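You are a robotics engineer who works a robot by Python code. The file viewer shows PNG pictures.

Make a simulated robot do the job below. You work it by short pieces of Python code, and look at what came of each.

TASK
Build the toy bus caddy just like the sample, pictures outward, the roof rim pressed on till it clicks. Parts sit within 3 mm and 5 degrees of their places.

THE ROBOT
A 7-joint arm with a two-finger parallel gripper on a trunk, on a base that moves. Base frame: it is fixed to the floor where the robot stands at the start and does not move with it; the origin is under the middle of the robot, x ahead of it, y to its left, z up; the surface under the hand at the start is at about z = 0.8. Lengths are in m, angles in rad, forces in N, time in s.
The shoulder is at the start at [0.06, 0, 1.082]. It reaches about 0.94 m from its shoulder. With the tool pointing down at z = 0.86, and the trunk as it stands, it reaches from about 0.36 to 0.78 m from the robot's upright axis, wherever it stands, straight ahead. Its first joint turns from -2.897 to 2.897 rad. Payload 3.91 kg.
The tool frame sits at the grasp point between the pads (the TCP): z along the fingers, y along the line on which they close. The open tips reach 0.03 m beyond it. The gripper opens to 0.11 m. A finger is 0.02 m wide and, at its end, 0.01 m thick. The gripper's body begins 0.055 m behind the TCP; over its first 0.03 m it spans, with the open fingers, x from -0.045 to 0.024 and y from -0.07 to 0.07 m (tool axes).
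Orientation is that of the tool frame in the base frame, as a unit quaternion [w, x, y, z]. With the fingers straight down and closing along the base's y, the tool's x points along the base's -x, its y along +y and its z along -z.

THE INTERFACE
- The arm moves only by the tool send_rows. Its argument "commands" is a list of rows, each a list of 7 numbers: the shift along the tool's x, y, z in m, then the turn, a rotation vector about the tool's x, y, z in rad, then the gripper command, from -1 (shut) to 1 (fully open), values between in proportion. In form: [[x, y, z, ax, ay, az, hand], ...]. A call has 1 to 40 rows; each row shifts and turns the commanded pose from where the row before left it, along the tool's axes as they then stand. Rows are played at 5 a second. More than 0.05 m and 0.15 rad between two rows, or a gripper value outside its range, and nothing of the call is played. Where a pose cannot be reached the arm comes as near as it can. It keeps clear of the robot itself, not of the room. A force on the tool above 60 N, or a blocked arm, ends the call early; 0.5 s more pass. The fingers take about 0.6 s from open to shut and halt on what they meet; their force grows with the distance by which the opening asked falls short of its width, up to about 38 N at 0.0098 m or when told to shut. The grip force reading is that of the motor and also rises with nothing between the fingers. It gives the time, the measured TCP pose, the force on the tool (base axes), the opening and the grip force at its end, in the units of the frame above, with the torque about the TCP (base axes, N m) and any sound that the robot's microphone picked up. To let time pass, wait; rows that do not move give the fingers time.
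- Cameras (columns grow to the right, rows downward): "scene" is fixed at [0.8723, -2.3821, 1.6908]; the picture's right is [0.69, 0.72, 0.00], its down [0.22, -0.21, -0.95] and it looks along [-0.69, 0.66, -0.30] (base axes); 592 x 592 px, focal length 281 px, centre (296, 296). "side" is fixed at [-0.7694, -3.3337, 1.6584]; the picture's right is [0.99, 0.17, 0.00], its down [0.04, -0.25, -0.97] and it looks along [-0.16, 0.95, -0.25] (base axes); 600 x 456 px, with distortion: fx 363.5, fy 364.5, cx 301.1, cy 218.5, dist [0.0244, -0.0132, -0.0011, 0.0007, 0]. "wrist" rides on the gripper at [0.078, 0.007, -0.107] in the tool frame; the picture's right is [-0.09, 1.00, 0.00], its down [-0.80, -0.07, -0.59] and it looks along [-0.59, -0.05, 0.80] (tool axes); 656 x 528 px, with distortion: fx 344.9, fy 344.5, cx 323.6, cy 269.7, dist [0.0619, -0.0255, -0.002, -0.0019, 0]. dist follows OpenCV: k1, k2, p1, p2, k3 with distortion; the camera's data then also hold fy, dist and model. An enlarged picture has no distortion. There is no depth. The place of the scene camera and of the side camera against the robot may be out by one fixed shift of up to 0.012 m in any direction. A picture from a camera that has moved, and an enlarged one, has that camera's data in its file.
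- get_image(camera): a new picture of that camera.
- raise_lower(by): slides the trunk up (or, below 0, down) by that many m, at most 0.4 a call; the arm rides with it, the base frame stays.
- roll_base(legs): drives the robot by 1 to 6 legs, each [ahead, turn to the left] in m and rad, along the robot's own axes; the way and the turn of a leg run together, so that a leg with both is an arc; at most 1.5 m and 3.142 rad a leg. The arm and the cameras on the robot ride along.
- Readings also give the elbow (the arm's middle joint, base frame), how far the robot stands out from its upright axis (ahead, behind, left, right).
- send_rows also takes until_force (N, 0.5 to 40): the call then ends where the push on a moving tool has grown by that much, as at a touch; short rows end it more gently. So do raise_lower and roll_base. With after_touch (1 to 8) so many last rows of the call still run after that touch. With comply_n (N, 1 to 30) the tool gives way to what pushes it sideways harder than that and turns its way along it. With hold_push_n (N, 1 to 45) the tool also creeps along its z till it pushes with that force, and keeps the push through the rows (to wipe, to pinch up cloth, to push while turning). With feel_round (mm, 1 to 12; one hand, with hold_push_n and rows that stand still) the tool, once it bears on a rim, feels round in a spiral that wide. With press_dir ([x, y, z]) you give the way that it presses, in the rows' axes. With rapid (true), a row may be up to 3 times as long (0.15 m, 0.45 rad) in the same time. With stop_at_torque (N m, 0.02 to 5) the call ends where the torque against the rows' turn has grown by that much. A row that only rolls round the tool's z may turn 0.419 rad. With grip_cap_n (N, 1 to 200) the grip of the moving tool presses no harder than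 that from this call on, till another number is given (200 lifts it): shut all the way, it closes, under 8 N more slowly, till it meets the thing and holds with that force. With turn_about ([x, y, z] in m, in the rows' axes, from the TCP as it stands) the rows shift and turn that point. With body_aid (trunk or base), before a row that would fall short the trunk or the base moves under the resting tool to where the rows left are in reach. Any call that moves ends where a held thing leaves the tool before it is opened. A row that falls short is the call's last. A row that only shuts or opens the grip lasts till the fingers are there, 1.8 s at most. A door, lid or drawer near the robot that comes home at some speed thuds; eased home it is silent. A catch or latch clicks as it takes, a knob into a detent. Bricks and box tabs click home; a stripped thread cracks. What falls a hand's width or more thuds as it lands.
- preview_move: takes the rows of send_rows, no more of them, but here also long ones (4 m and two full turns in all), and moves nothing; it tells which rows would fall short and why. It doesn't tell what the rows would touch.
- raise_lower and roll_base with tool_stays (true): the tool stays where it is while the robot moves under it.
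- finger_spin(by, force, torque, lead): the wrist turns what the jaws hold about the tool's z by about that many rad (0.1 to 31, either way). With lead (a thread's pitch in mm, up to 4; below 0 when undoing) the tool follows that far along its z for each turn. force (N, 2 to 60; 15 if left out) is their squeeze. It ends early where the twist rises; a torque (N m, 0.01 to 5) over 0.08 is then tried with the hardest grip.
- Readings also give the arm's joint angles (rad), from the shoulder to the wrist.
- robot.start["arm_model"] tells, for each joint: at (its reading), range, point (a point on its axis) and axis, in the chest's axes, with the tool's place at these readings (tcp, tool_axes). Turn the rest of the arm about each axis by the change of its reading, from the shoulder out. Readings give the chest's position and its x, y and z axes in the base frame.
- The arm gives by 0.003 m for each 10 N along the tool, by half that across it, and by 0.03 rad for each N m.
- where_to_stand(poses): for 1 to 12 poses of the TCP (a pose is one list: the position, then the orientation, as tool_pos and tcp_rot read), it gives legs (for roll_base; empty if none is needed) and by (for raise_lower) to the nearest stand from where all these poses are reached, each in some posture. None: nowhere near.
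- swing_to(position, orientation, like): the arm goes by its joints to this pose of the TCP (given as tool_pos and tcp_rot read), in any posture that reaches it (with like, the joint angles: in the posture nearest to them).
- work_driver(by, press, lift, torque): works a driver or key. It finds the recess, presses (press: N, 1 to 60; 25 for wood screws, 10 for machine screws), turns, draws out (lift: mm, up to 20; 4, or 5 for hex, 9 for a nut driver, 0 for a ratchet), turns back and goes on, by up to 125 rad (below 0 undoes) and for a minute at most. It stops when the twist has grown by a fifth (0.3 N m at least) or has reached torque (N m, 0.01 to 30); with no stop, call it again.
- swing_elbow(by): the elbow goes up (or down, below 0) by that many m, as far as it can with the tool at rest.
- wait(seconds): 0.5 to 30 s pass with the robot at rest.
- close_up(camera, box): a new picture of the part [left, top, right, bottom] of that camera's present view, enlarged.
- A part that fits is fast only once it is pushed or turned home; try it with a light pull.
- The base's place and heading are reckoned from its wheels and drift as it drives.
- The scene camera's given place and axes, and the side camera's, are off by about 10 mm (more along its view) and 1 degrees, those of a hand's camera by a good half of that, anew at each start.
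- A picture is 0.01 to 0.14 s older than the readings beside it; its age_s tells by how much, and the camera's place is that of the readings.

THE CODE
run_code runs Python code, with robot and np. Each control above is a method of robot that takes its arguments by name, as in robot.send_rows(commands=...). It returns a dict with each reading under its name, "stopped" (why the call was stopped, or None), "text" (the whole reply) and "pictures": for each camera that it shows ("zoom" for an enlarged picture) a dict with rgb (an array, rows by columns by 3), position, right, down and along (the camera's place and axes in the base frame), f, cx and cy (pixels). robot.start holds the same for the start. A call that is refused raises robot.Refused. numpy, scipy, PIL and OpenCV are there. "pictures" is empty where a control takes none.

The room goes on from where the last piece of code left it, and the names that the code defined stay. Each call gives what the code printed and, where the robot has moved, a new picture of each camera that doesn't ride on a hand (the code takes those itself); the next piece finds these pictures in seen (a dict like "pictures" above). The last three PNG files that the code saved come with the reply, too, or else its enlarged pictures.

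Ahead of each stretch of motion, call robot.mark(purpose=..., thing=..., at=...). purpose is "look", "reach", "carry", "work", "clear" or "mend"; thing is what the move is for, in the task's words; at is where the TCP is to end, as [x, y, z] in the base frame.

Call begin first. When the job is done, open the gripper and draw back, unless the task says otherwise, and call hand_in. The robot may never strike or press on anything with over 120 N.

Request:
begin()

```text
The code runs in /workdir/runs/start0.
t: 0.0
tool_pos: [0.4128, -0.012, 1.0624]
tcp_rot: [0.0, 0.0, 1.0, 0.0]
contact_force: [0.3, 0.0, -0.4]
torque: [0.0, -0.02, 0.02]
grip_width: 0.1101
gripper_force: 0.0
joint angles: [0.033, 0.051, -0.002, 2.206, 0.0, 0.885, -0.035]
elbow: [0.1175, -0.0015, 1.4598]
trunk travel left (down, up): [-0.527, 0.083]
robot x, y, heading: [0.0007, 0.0005, 0.001]
stands out: [0.458, 0.25, 0.258, 0.258]
chest position: [-0.0002, -0.0007, 1.0814]
chest axes: [[1.0, 0.0, 0.0], [0.0, 1.0, -0.0001], [0.0, 0.0001, 1.0]]
at 0 s; pictures: scene, side
```

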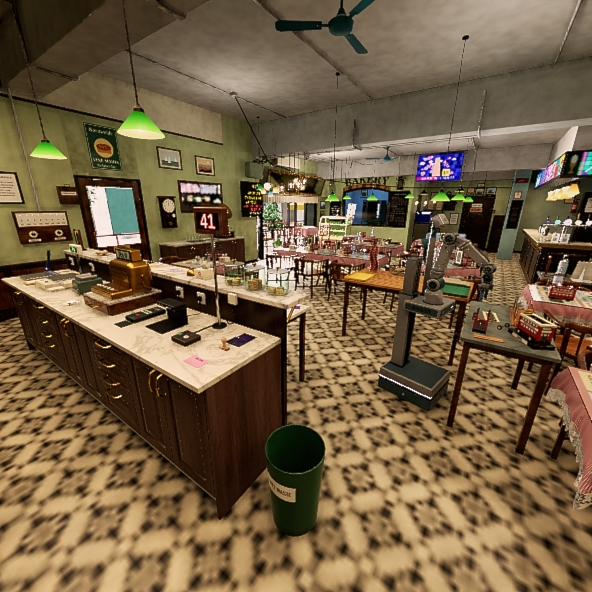

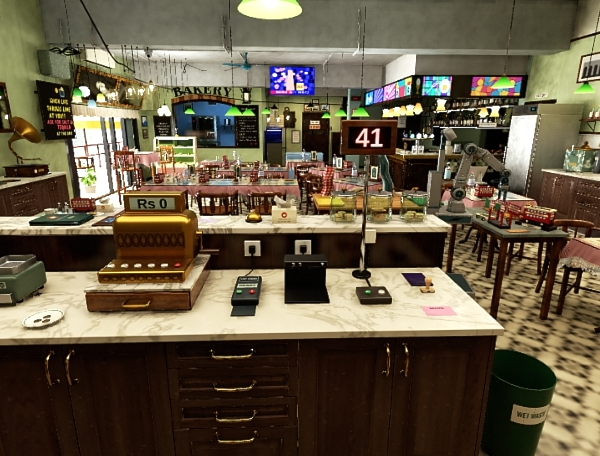

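```python
from PIL import Image
import cv2
def save(p,name,scale=1):
    im=Image.fromarray(np.asarray(p['rgb']).astype(np.uint8))
    if scale!=1: im=im.resize((int(im.width*scale),int(im.height*scale)),Image.LANCZOS)
    im.save(name)
print(robot.start.keys())
r=robot.close_up(camera='scene',box=[460,280,570,390]); z1=r['pictures']['zoom']; save(z1,'a.png')
r=robot.close_up(camera='side',box=[470,170,580,260]); z2=r['pictures']['zoom']; save(z2,'b.png')
r=robot.get_image(camera='wrist'); w0=r['pictures']['wrist']; save(w0,'c.png',1.5)
print({k:v for k,v in w0.items() if k!='rgb'})
print({k:v for k,v in z1.items() if k!='rgb'}, z1['rgb'].shape)
print(robot.start['arm_model'])
```

```text
dict_keys(['stopped', 'text', 't', 'tool_pos', 'tcp_rot', 'contact_force', 'torque', 'grip_width', 'gripper_force', 'joint angles', 'elbow', 'trunk travel left (down, up)', 'robot x, y, heading', 'stands out', 'chest position', 'chest axes', 'pictures', 'arm_model'])
{'position': array([ 0.3345, -0.0061,  1.1693]), 'right': array([0.0873, 0.9962, 0.    ]), 'down': array([ 0.8018, -0.0704,  0.5935]), 'along': array([ 0.5913, -0.0519, -0.8048]), 'f': 344.9, 'cx': 323.6, 'cy': 269.7, 'fy': 344.5, 'dist': array([ 0.0619, -0.0255, -0.002 , -0.0019,  0.    ]), 'model': 'radial', 'age_s': 0.038}
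{'position': array([ 0.8723, -2.3821,  1.6908]), 'right': array([0.6931, 0.7208, 0.    ]), 'down': array([ 0.2171, -0.2087, -0.9536]), 'along': array([-0.6874,  0.6609, -0.3011]), 'f': 1514.2, 'cx': -882.6, 'cy': 86.1, 'age_s': 0.042} (592, 592, 3)
{'at': [0.03334, 0.05044, -0.00157, 2.20557, 0.0, 0.88558, -0.03508], 'range': [[-2.86234, 2.86234], [-1.46608, 2.05949], [-2.56563, 2.56563], [0.03491, 2.56563], [-2.86234, 2.86234], [-2.00713, 2.00713], [-3.00197, 3.00197]], 'point': [[0.06, -0.0001, -0.1599], [0.06, -0.0001, 0.0001], [0.0657, -0.0003, 0.1139], [0.1168, -0.0021, 0.3777], [0.2274, -0.0059, 0.3361], [0.4116, -0.0124, 0.1855], [0.4116, -0.0124, 0.1155]], 'axis': [[0.0, 0.0001, -1.0], [0.0334, 0.9994, 0.0001], [0.0504, -0.0018, 0.9987], [0.035, 0.9994, 0.0], [0.7739, -0.0271, -0.6328], [0.0351, 0.9994, 0.0001], [0.0001, 0.0001, -1.0]], 'slides': [False, False, False, False, False, False, False], 'tcp': [0.4116, -0.0124, -0.0195], 'tool_axes': [[-1.0, 0.0, -0.0001], [0.0, 1.0, 0.0001], [0.0001, 0.0001, -1.0]]}
at 0 s; pictures: a.png, b.png, c.png
```

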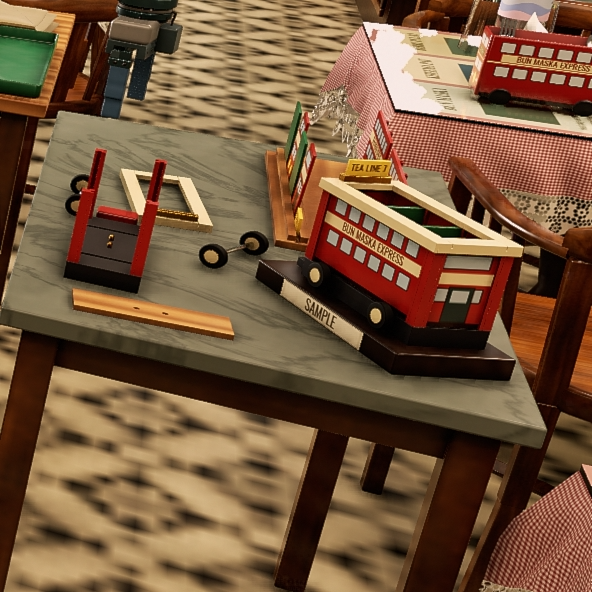

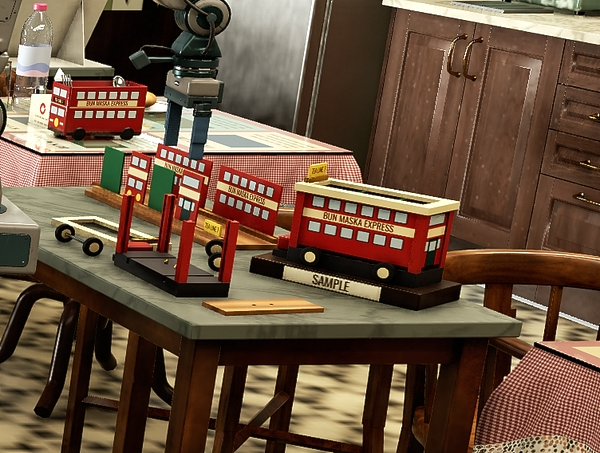

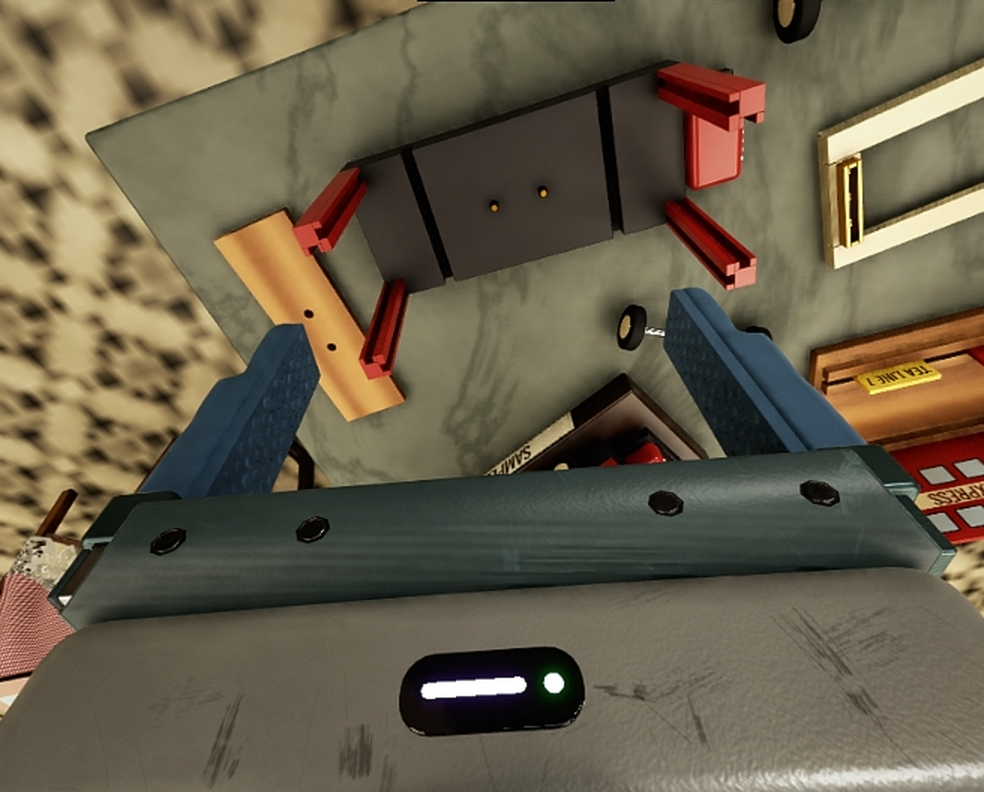

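```python
def zoom(cam,box,name,scale=1.5):
    r=robot.close_up(camera=cam,box=list(box)); p=r['pictures']['zoom']; save(p,name,scale); return p
zs1=zoom('scene',[505,295,565,355],'a.png',1.7)
zs2=zoom('scene',[465,297,520,352],'b.png',1.7)
zd1=zoom('side',[480,190,535,232],'c.png',1.9)
```

```text
at 0 s; pictures: a.png, b.png, c.png
```

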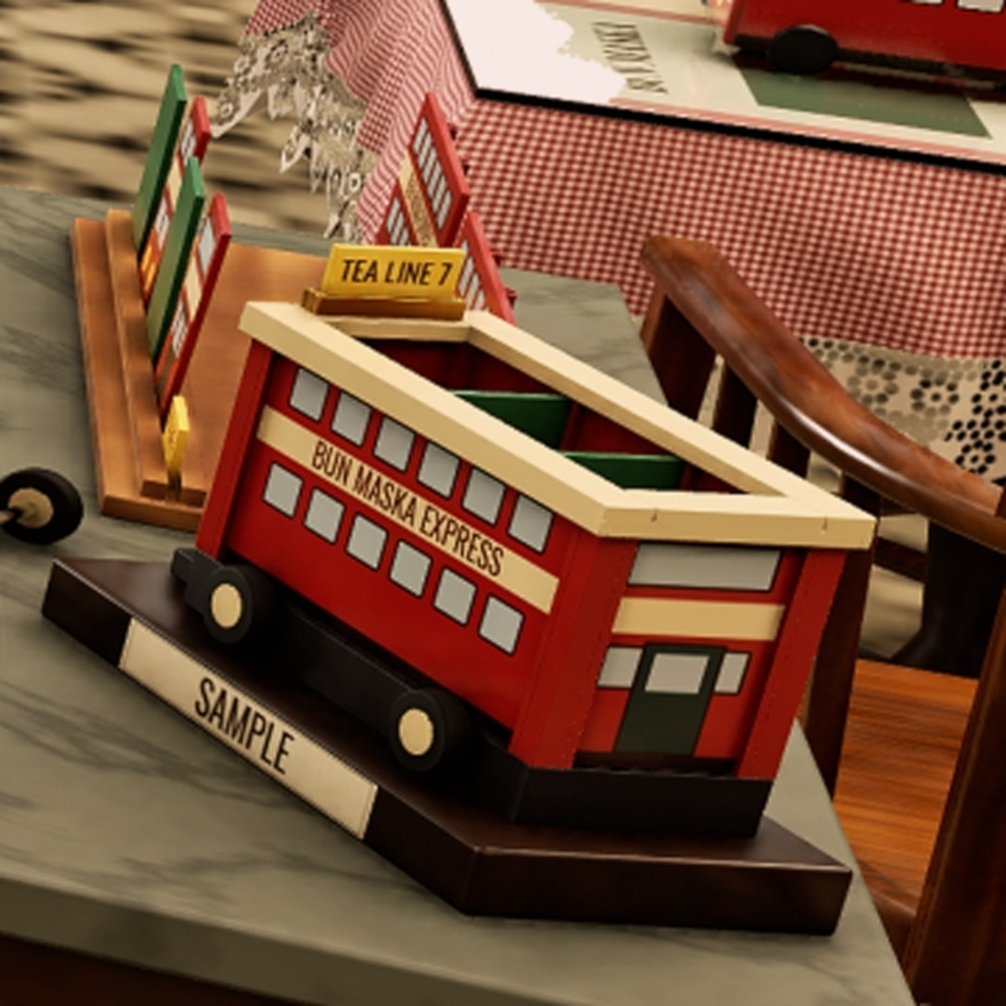

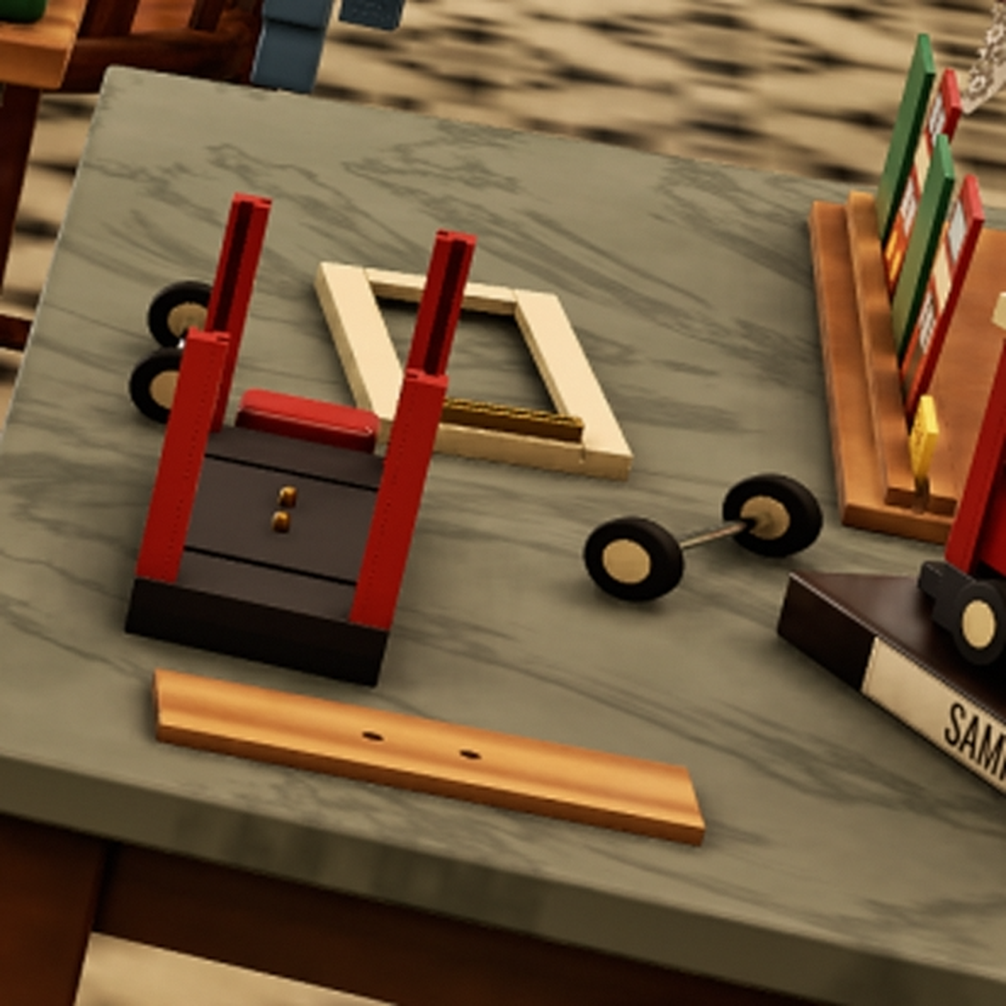

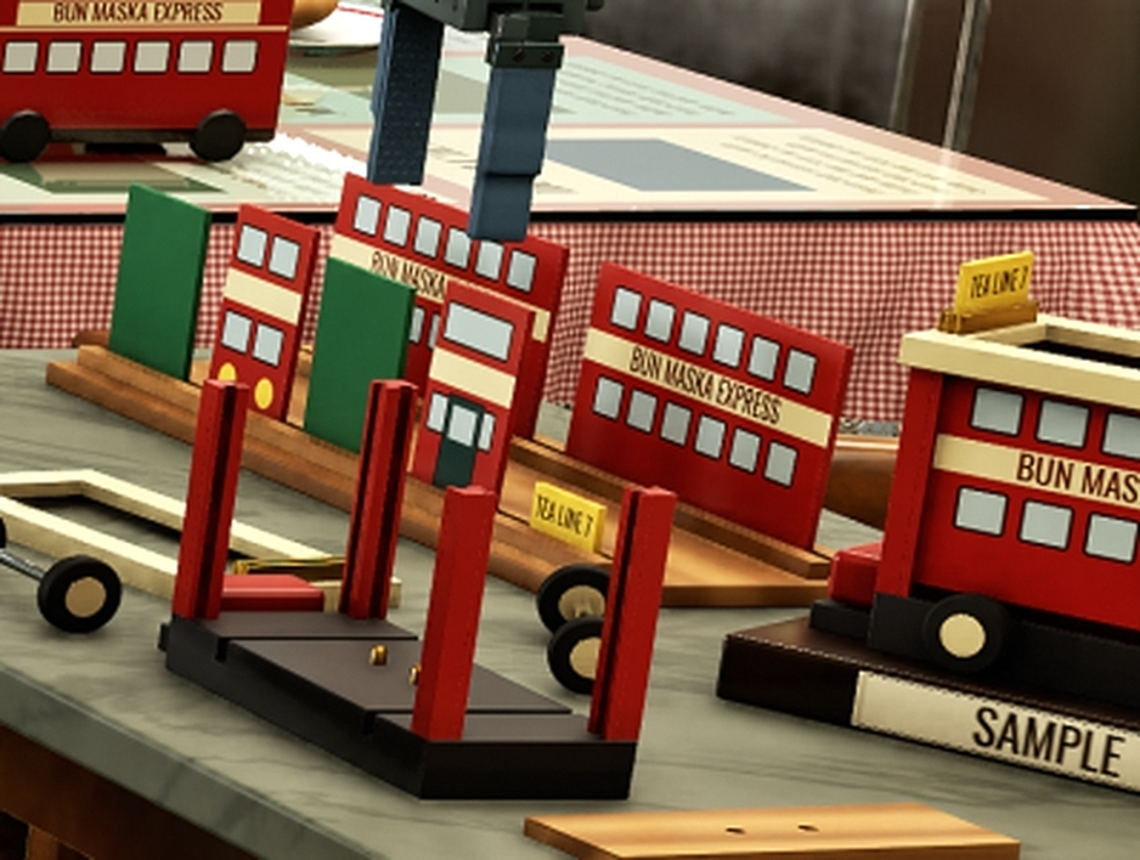

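```python
zd2=zoom('side',[512,195,562,233],'a.png',1.9)
zw1=zoom('wrist',[130,20,370,300],'b.png',1.7)
zw2=zoom('wrist',[350,0,590,250],'c.png',1.7)
for z in (zw1,zw2): print({k:v for k,v in z.items() if k!='rgb'}, z['rgb'].shape)
```

```text
{'position': array([ 0.3345, -0.0061,  1.1693]), 'right': array([0.0873, 0.9962, 0.    ]), 'down': array([ 0.8018, -0.0704,  0.5935]), 'along': array([ 0.5913, -0.0519, -0.8048]), 'f': 665.5, 'cx': 466.3, 'cy': 468.7, 'age_s': 0.038} (527, 656, 3)
{'position': array([ 0.3345, -0.0061,  1.1693]), 'right': array([0.0873, 0.9962, 0.    ]), 'down': array([ 0.8018, -0.0704,  0.5935]), 'along': array([ 0.5913, -0.0519, -0.8048]), 'f': 749.9, 'cx': 16.5, 'cy': 568.4, 'age_s': 0.038} (527, 656, 3)
at 0 s; pictures: a.png, b.png, c.png
```

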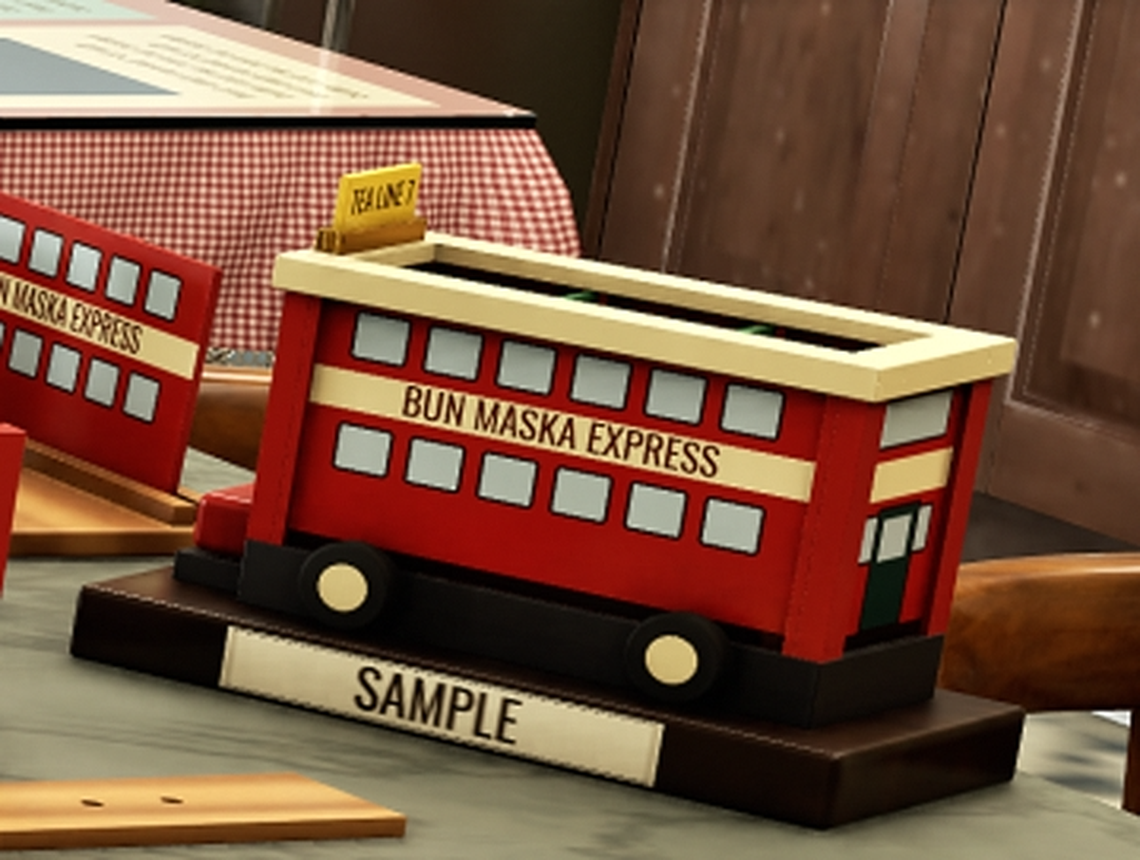

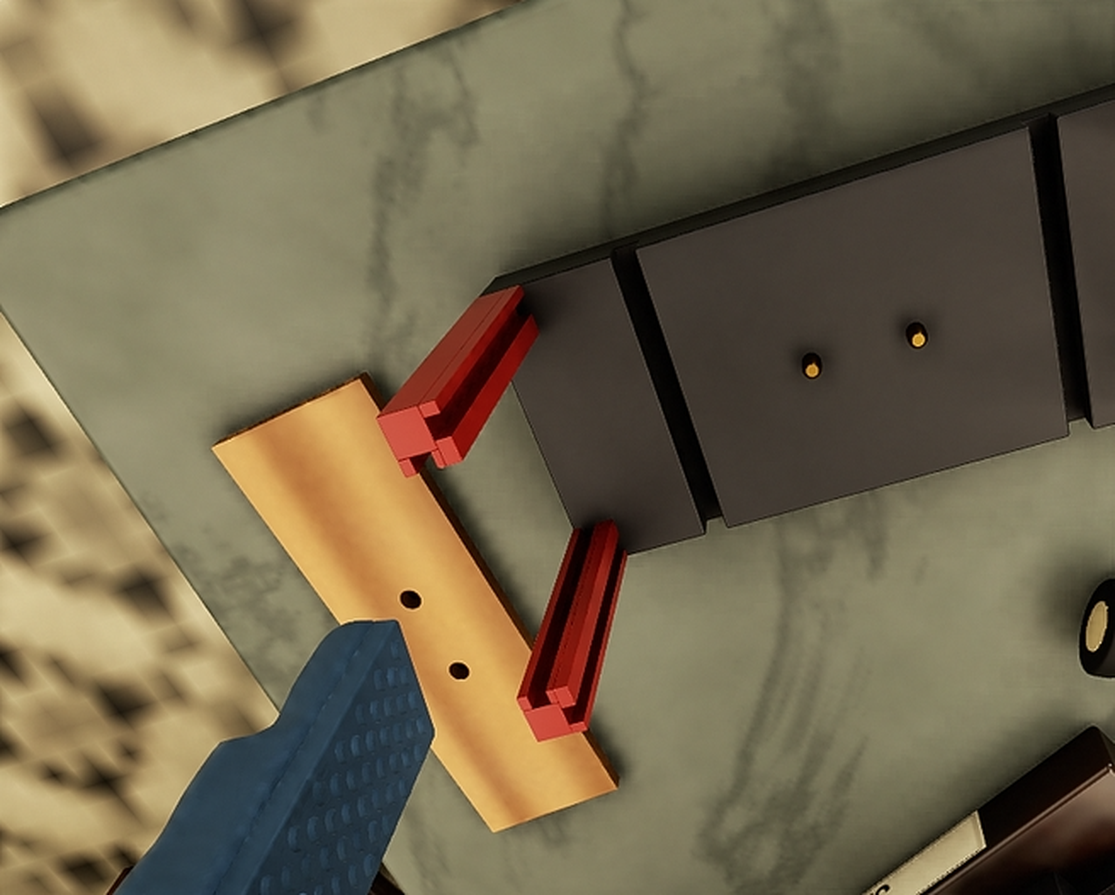

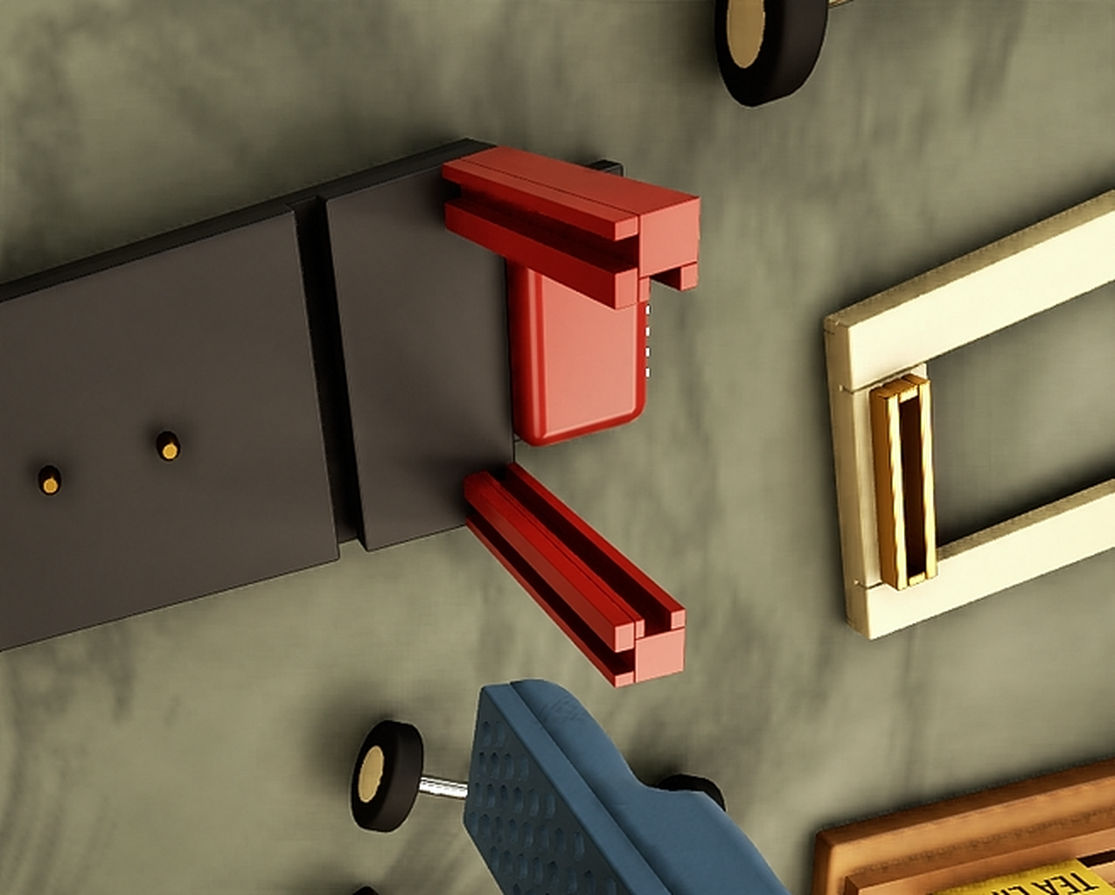

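```python
import time, pickle
from scipy.spatial.transform import Rotation as Rot
from scipy.optimize import least_squares
np.set_printoptions(precision=4,suppress=True,linewidth=160)
def q2R(q): return Rot.from_quat([q[1],q[2],q[3],q[0]]).as_matrix()
def R2q(R):
    q=Rot.from_matrix(R).as_quat(); return [q[3],q[0],q[1],q[2]]
r=robot.get_image(camera='wrist'); print(r.keys()); print(r['text'])
t0=time.time()
r=robot.close_up(camera='wrist',box=[0,0,218,176]); print(r['text']); print(time.time()-t0)
print({k:v for k,v in r['pictures']['zoom'].items() if k!='rgb'})
import os; print(os.listdir('.'))
```

```text
dict_keys(['stopped', 'text', 'taken', 'pictures'])
taken
3.08 times; it has an f, cx and cy of its own
0.5249917507171631
{'position': array([ 0.3345, -0.0061,  1.1693]), 'right': array([0.0873, 0.9962, 0.    ]), 'down': array([ 0.8018, -0.0704,  0.5935]), 'along': array([ 0.5913, -0.0519, -0.8048]), 'f': 1063.4, 'cx': 963.9, 'cy': 803.7, 'age_s': 0.038}
['now.json', '.link', '.new', 'a.png', '.mark', 'c.png', '.shown', 'printed.txt', 'pics', 'b.png']
at 0 s; pictures: 012_zoom.png
```

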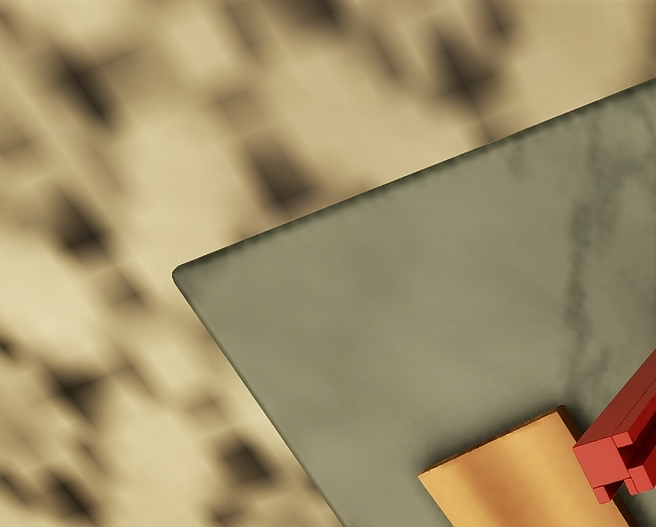

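```python
from PIL import ImageDraw
F=1380.; CX=1294.; CY=1079.; MW=2624; MH=1600
views={}
state={'last':robot.start}
def mosaic(name,rows=3):
    acc=np.zeros((MH,MW,3),np.float32); wt=np.zeros((MH,MW),np.float32)
    for j in range(rows):
        for i in range(4):
            l=max(0,i*164-6); t=max(0,j*130-4)
            rr=min(656,l+176); l=rr-176
            p=robot.close_up(camera='wrist',box=[l,t,rr,t+141])['pictures']['zoom']
            s=F/p['f']
            # continuous coords: pixel index = coord-0.5
            M=np.array([[s,0,CX-0.5-s*(p['cx']-0.5)],[0,s,CY-0.5-s*(p['cy']-0.5)]])
            im=p['rgb'].astype(np.float32); h,w=im.shape[:2]
            yy,xx=np.mgrid[0:h,0:w]; m=np.clip(np.minimum(np.minimum(xx,w-1-xx),np.minimum(yy,h-1-yy))-1,0,10).astype(np.float32)
            mw=cv2.warpAffine(m,M,(MW,MH))
            acc+=cv2.warpAffine(im,M,(MW,MH),flags=cv2.INTER_CUBIC,borderMode=cv2.BORDER_REPLICATE)*mw[...,None]; wt+=mw
    rgb=np.clip(acc/np.maximum(wt,1e-6)[...,None],0,255).astype(np.uint8)
    L=state['last']
    v=dict(rgb=rgb,position=np.array(p['position']),right=np.array(p['right']),down=np.array(p['down']),along=np.array(p['along']),f=F,cx=CX,cy=CY,
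           tp=np.array(L['tool_pos']),tq=np.array(L['tcp_rot']),gw=L['grip_width'],name=name,wrist=True,cmd=state.get('cmd'))
    views[name]=v
    pickle.dump(v,open(f'view_{name}.pkl','wb'))
    return v
def camRt(v):
    R=np.stack([v['right'],v['down'],v['along']],1); U,_,Vt=np.linalg.svd(R); return U@Vt,np.array(v['position'])
def ray(v,uv):
    R,t=camRt(v); d=R@np.array([(uv[0]-v['cx'])/v['f'],(uv[1]-v['cy'])/v['f'],1]); return t,d/np.linalg.norm(d)
def proj(v,P):
    R,t=camRt(v); c=(np.atleast_2d(P)-t)@R; return np.stack([v['cx']+v['f']*c[:,0]/c[:,2],v['cy']+v['f']*c[:,1]/c[:,2]],1)
def onz(v,uv,z):
    t,d=ray(v,uv); return t+d*(z-t[2])/d[2]
def tri(obs):
    A=np.zeros((3,3));b=np.zeros(3)
    rs=[ray(v,uv) for v,uv in obs]
    for t,d in rs:
        M=np.eye(3)-np.outer(d,d);A+=M;b+=M@t
    P=np.linalg.solve(A,b)
    return P,[round(1000*np.linalg.norm(np.cross(P-t,d)),2) for t,d in rs]
def crop(v,box,name,out=1100,step=None,pts=None,lines=None,gamma=1.0):
    l,t,r_,b=[int(x) for x in box]
    im=Image.fromarray(v['rgb']).crop((l,t,r_,b)); s=out/max(r_-l,b-t)
    im=im.resize((int(round((r_-l)*s)),int(round((b-t)*s))),Image.BICUBIC)
    if gamma!=1: im=Image.fromarray((255*(np.asarray(im)/255.)**gamma).astype(np.uint8))
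    d=ImageDraw.Draw(im)
    if step is None: step=[x for x in (10,20,50,100,200,500) if x*s>=60][0]
    for x in range((l//step+1)*step,r_,step):
        d.line([((x-l)*s,0),((x-l)*s,8)],fill=(0,255,255)); d.text(((x-l)*s+2,8),str(x),fill=(0,255,255))
        for y in range((t//step+1)*step,b,step): d.point([((x-l)*s+k,(y-t)*s+m) for k in(-1,0) for m in (-1,0)],fill=(0,255,255))
    for y in range((t//step+1)*step,b,step):
        d.line([(0,(y-t)*s),(8,(y-t)*s)],fill=(0,255,255)); d.text((10,(y-t)*s-5),str(y),fill=(0,255,255))
    if pts is not None:
        for u in pts:
            x,y=(u[0]-l)*s,(u[1]-t)*s; d.line([(x-5,y),(x+5,y)],fill=(0,255,0)); d.line([(x,y-5),(x,y+5)],fill=(0,255,0))
    if lines is not None:
        for a,c in lines: d.line([((a[0]-l)*s,(a[1]-t)*s),((c[0]-l)*s,(c[1]-t)*s)],fill=(0,255,0))
    im.save(name); print(name,'origin',l,t,'scale',round(s,4))
v0=mosaic('v0')
crop(v0,[0,0,MW,MH],'a.png',out=1312)
# rough triangulation: post tops
print(tri([(zw1,np.array([408,430])/1.7),(zs2,np.array([205,335])/1.7),(zd1,np.array([470,490])/1.9)]))
print(tri([(zw2,np.array([668,235])/1.7),(zs2,np.array([250,198])/1.7),(zd1,np.array([222,382])/1.9)]))
print(tri([(zw1,np.array([812,368])/1.7),(zs2,np.array([282,514])/1.7),(zd1,np.array([416,667])/1.9)]))
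print(tri([(zw1,np.array([410,599])/1.7),(zs2,np.array([373,737])/1.7),(zd1,np.array([735,830])/1.9)]))
```

```text
a.png origin 0 0 scale 0.5
(array([ 0.4053, -0.096 ,  0.9294]), [np.float64(2.28), np.float64(6.86), np.float64(6.18)])
(array([0.3699, 0.0948, 0.9308]), [np.float64(1.29), np.float64(5.94), np.float64(6.16)])
(array([ 0.4266, -0.0097,  0.8326]), [np.float64(2.51), np.float64(6.41), np.float64(6.17)])
(array([ 0.5003, -0.1577,  0.8065]), [np.float64(2.79), np.float64(6.8), np.float64(6.16)])
at 0 s; pictures: a.png
```

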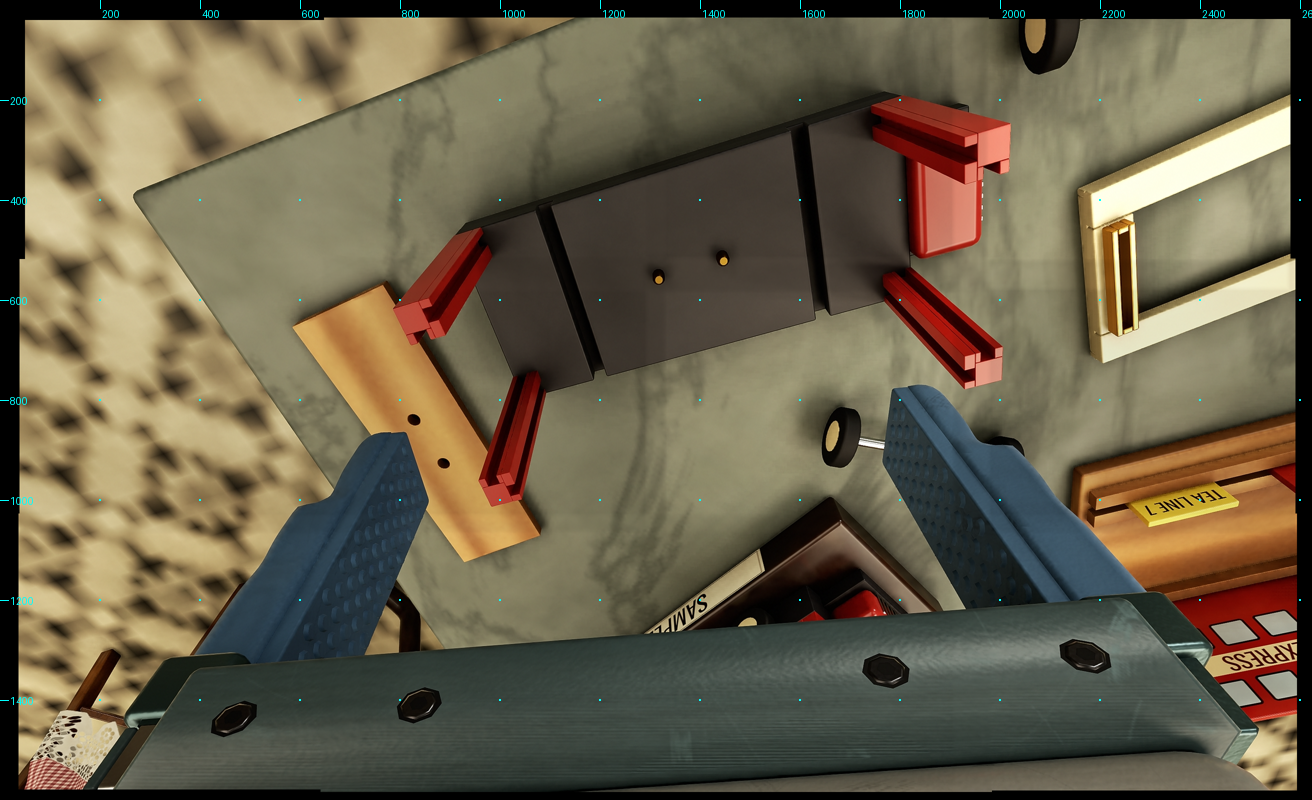

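```python
crop(v0,[760,380,1160,720],'a.png',out=1200,gamma=0.7)
crop(v0,[920,700,1320,1040],'b.png',out=1200,gamma=0.7)
crop(v0,[1560,150,2040,450],'c.png',out=1440,gamma=0.7)
```

```text
a.png origin 760 380 scale 3.0
b.png origin 920 700 scale 3.0
c.png origin 1560 150 scale 3.0
at 0 s; pictures: a.png, b.png, c.png
```

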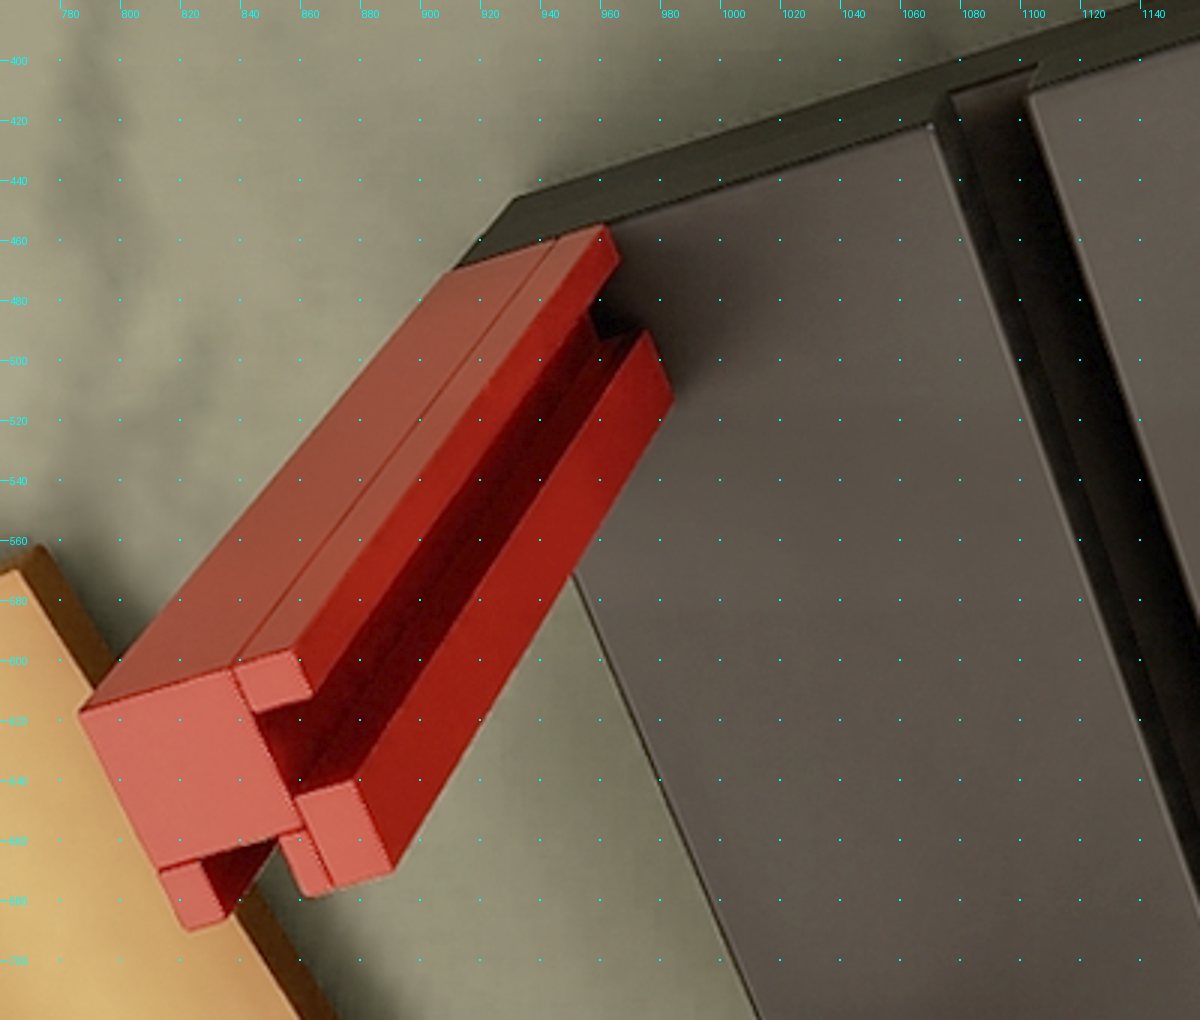

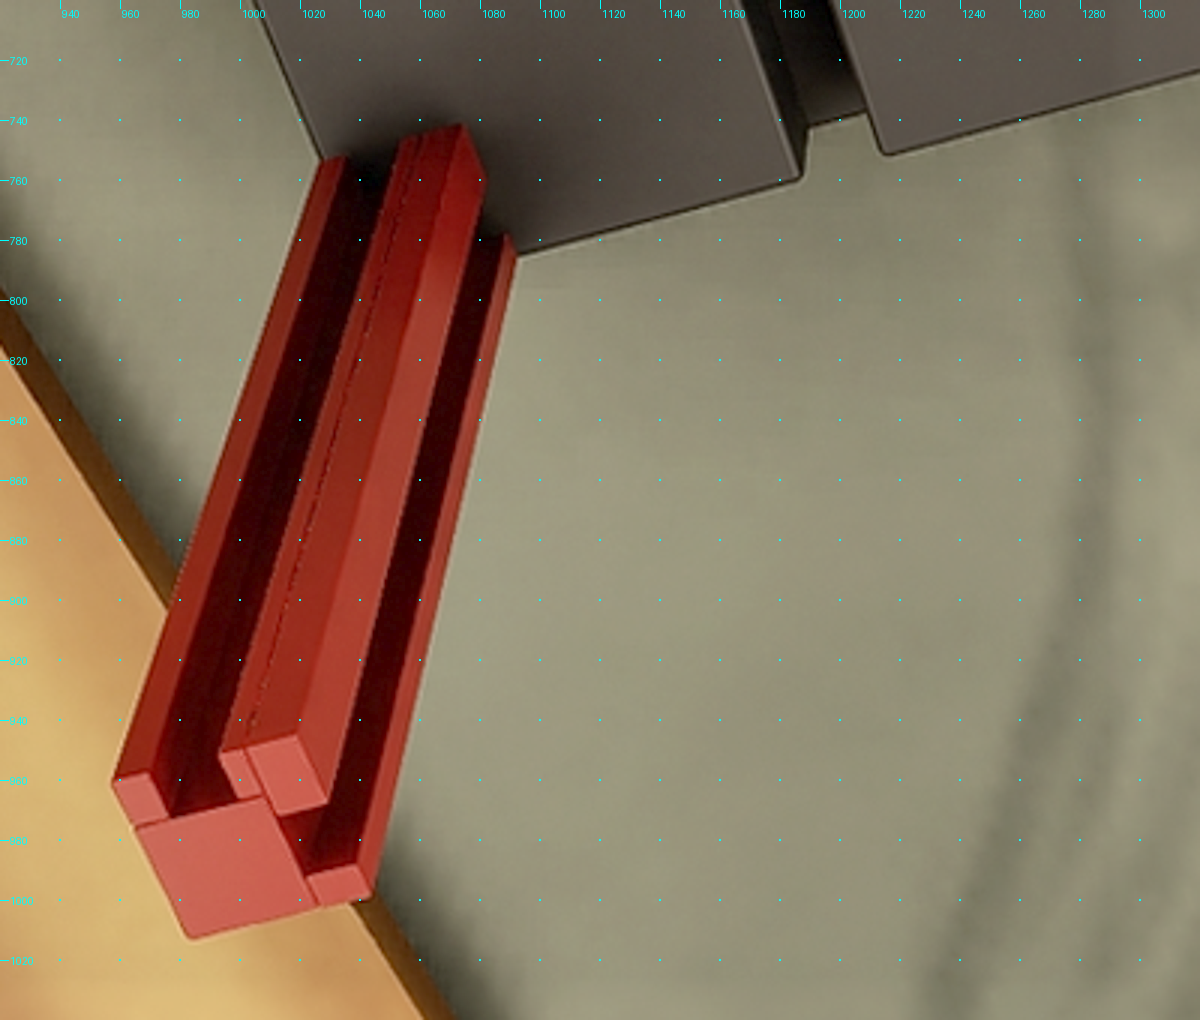

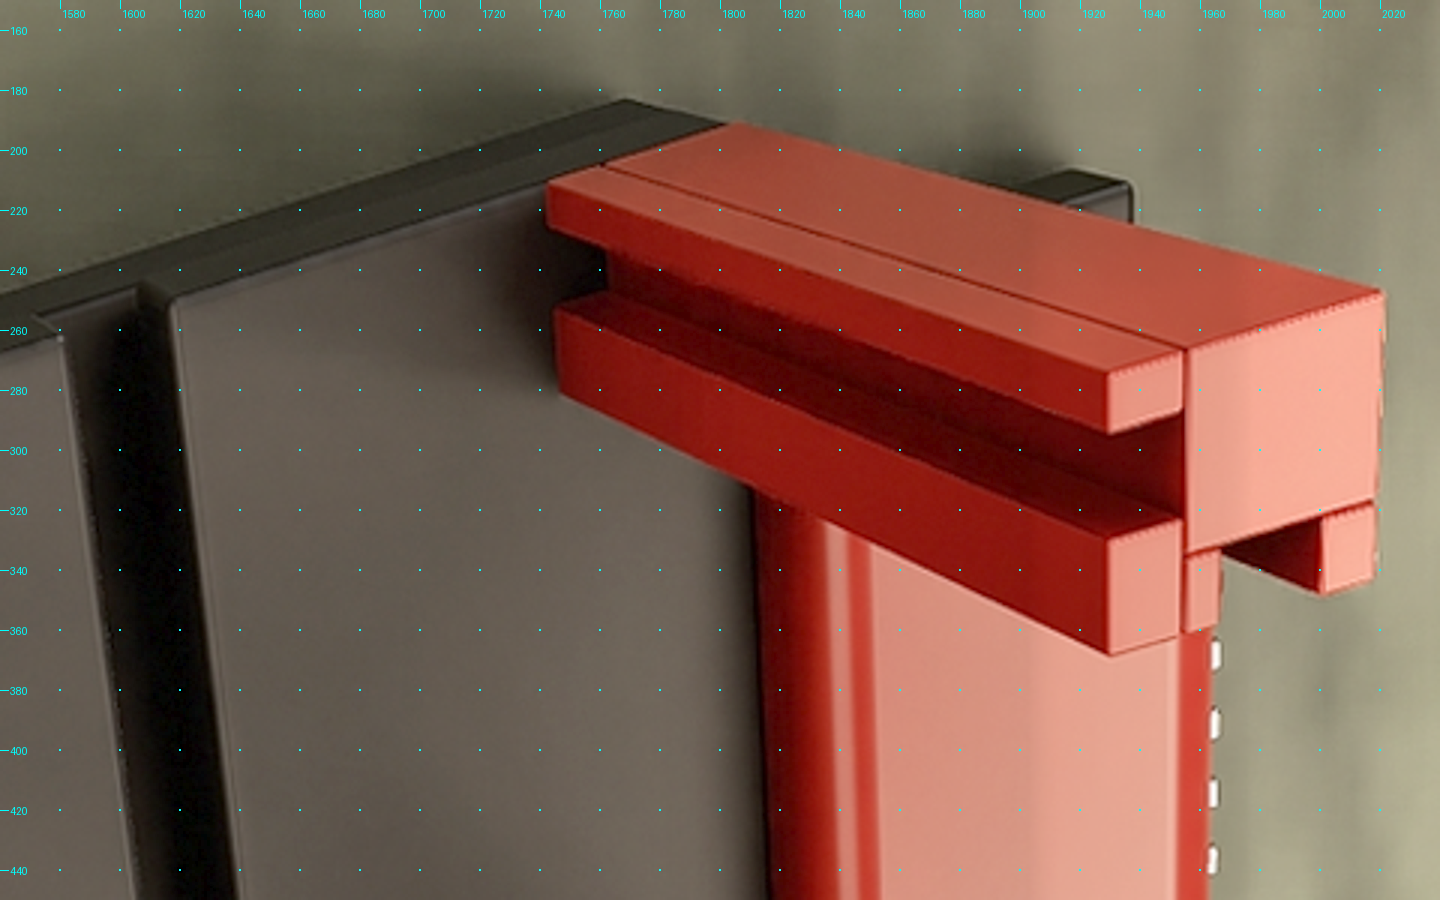

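```python
crop(v0,[1600,500,2040,800],'a.png',out=1320,gamma=0.7)
crop(v0,[1280,470,1480,600],'b.png',out=1000,gamma=0.7)
crop(v0,[540,540,1140,1140],'c.png',out=1200,gamma=0.8)
```

```text
a.png origin 1600 500 scale 3.0
b.png origin 1280 470 scale 5.0
c.png origin 540 540 scale 2.0
at 0 s; pictures: a.png, b.png, c.png
```

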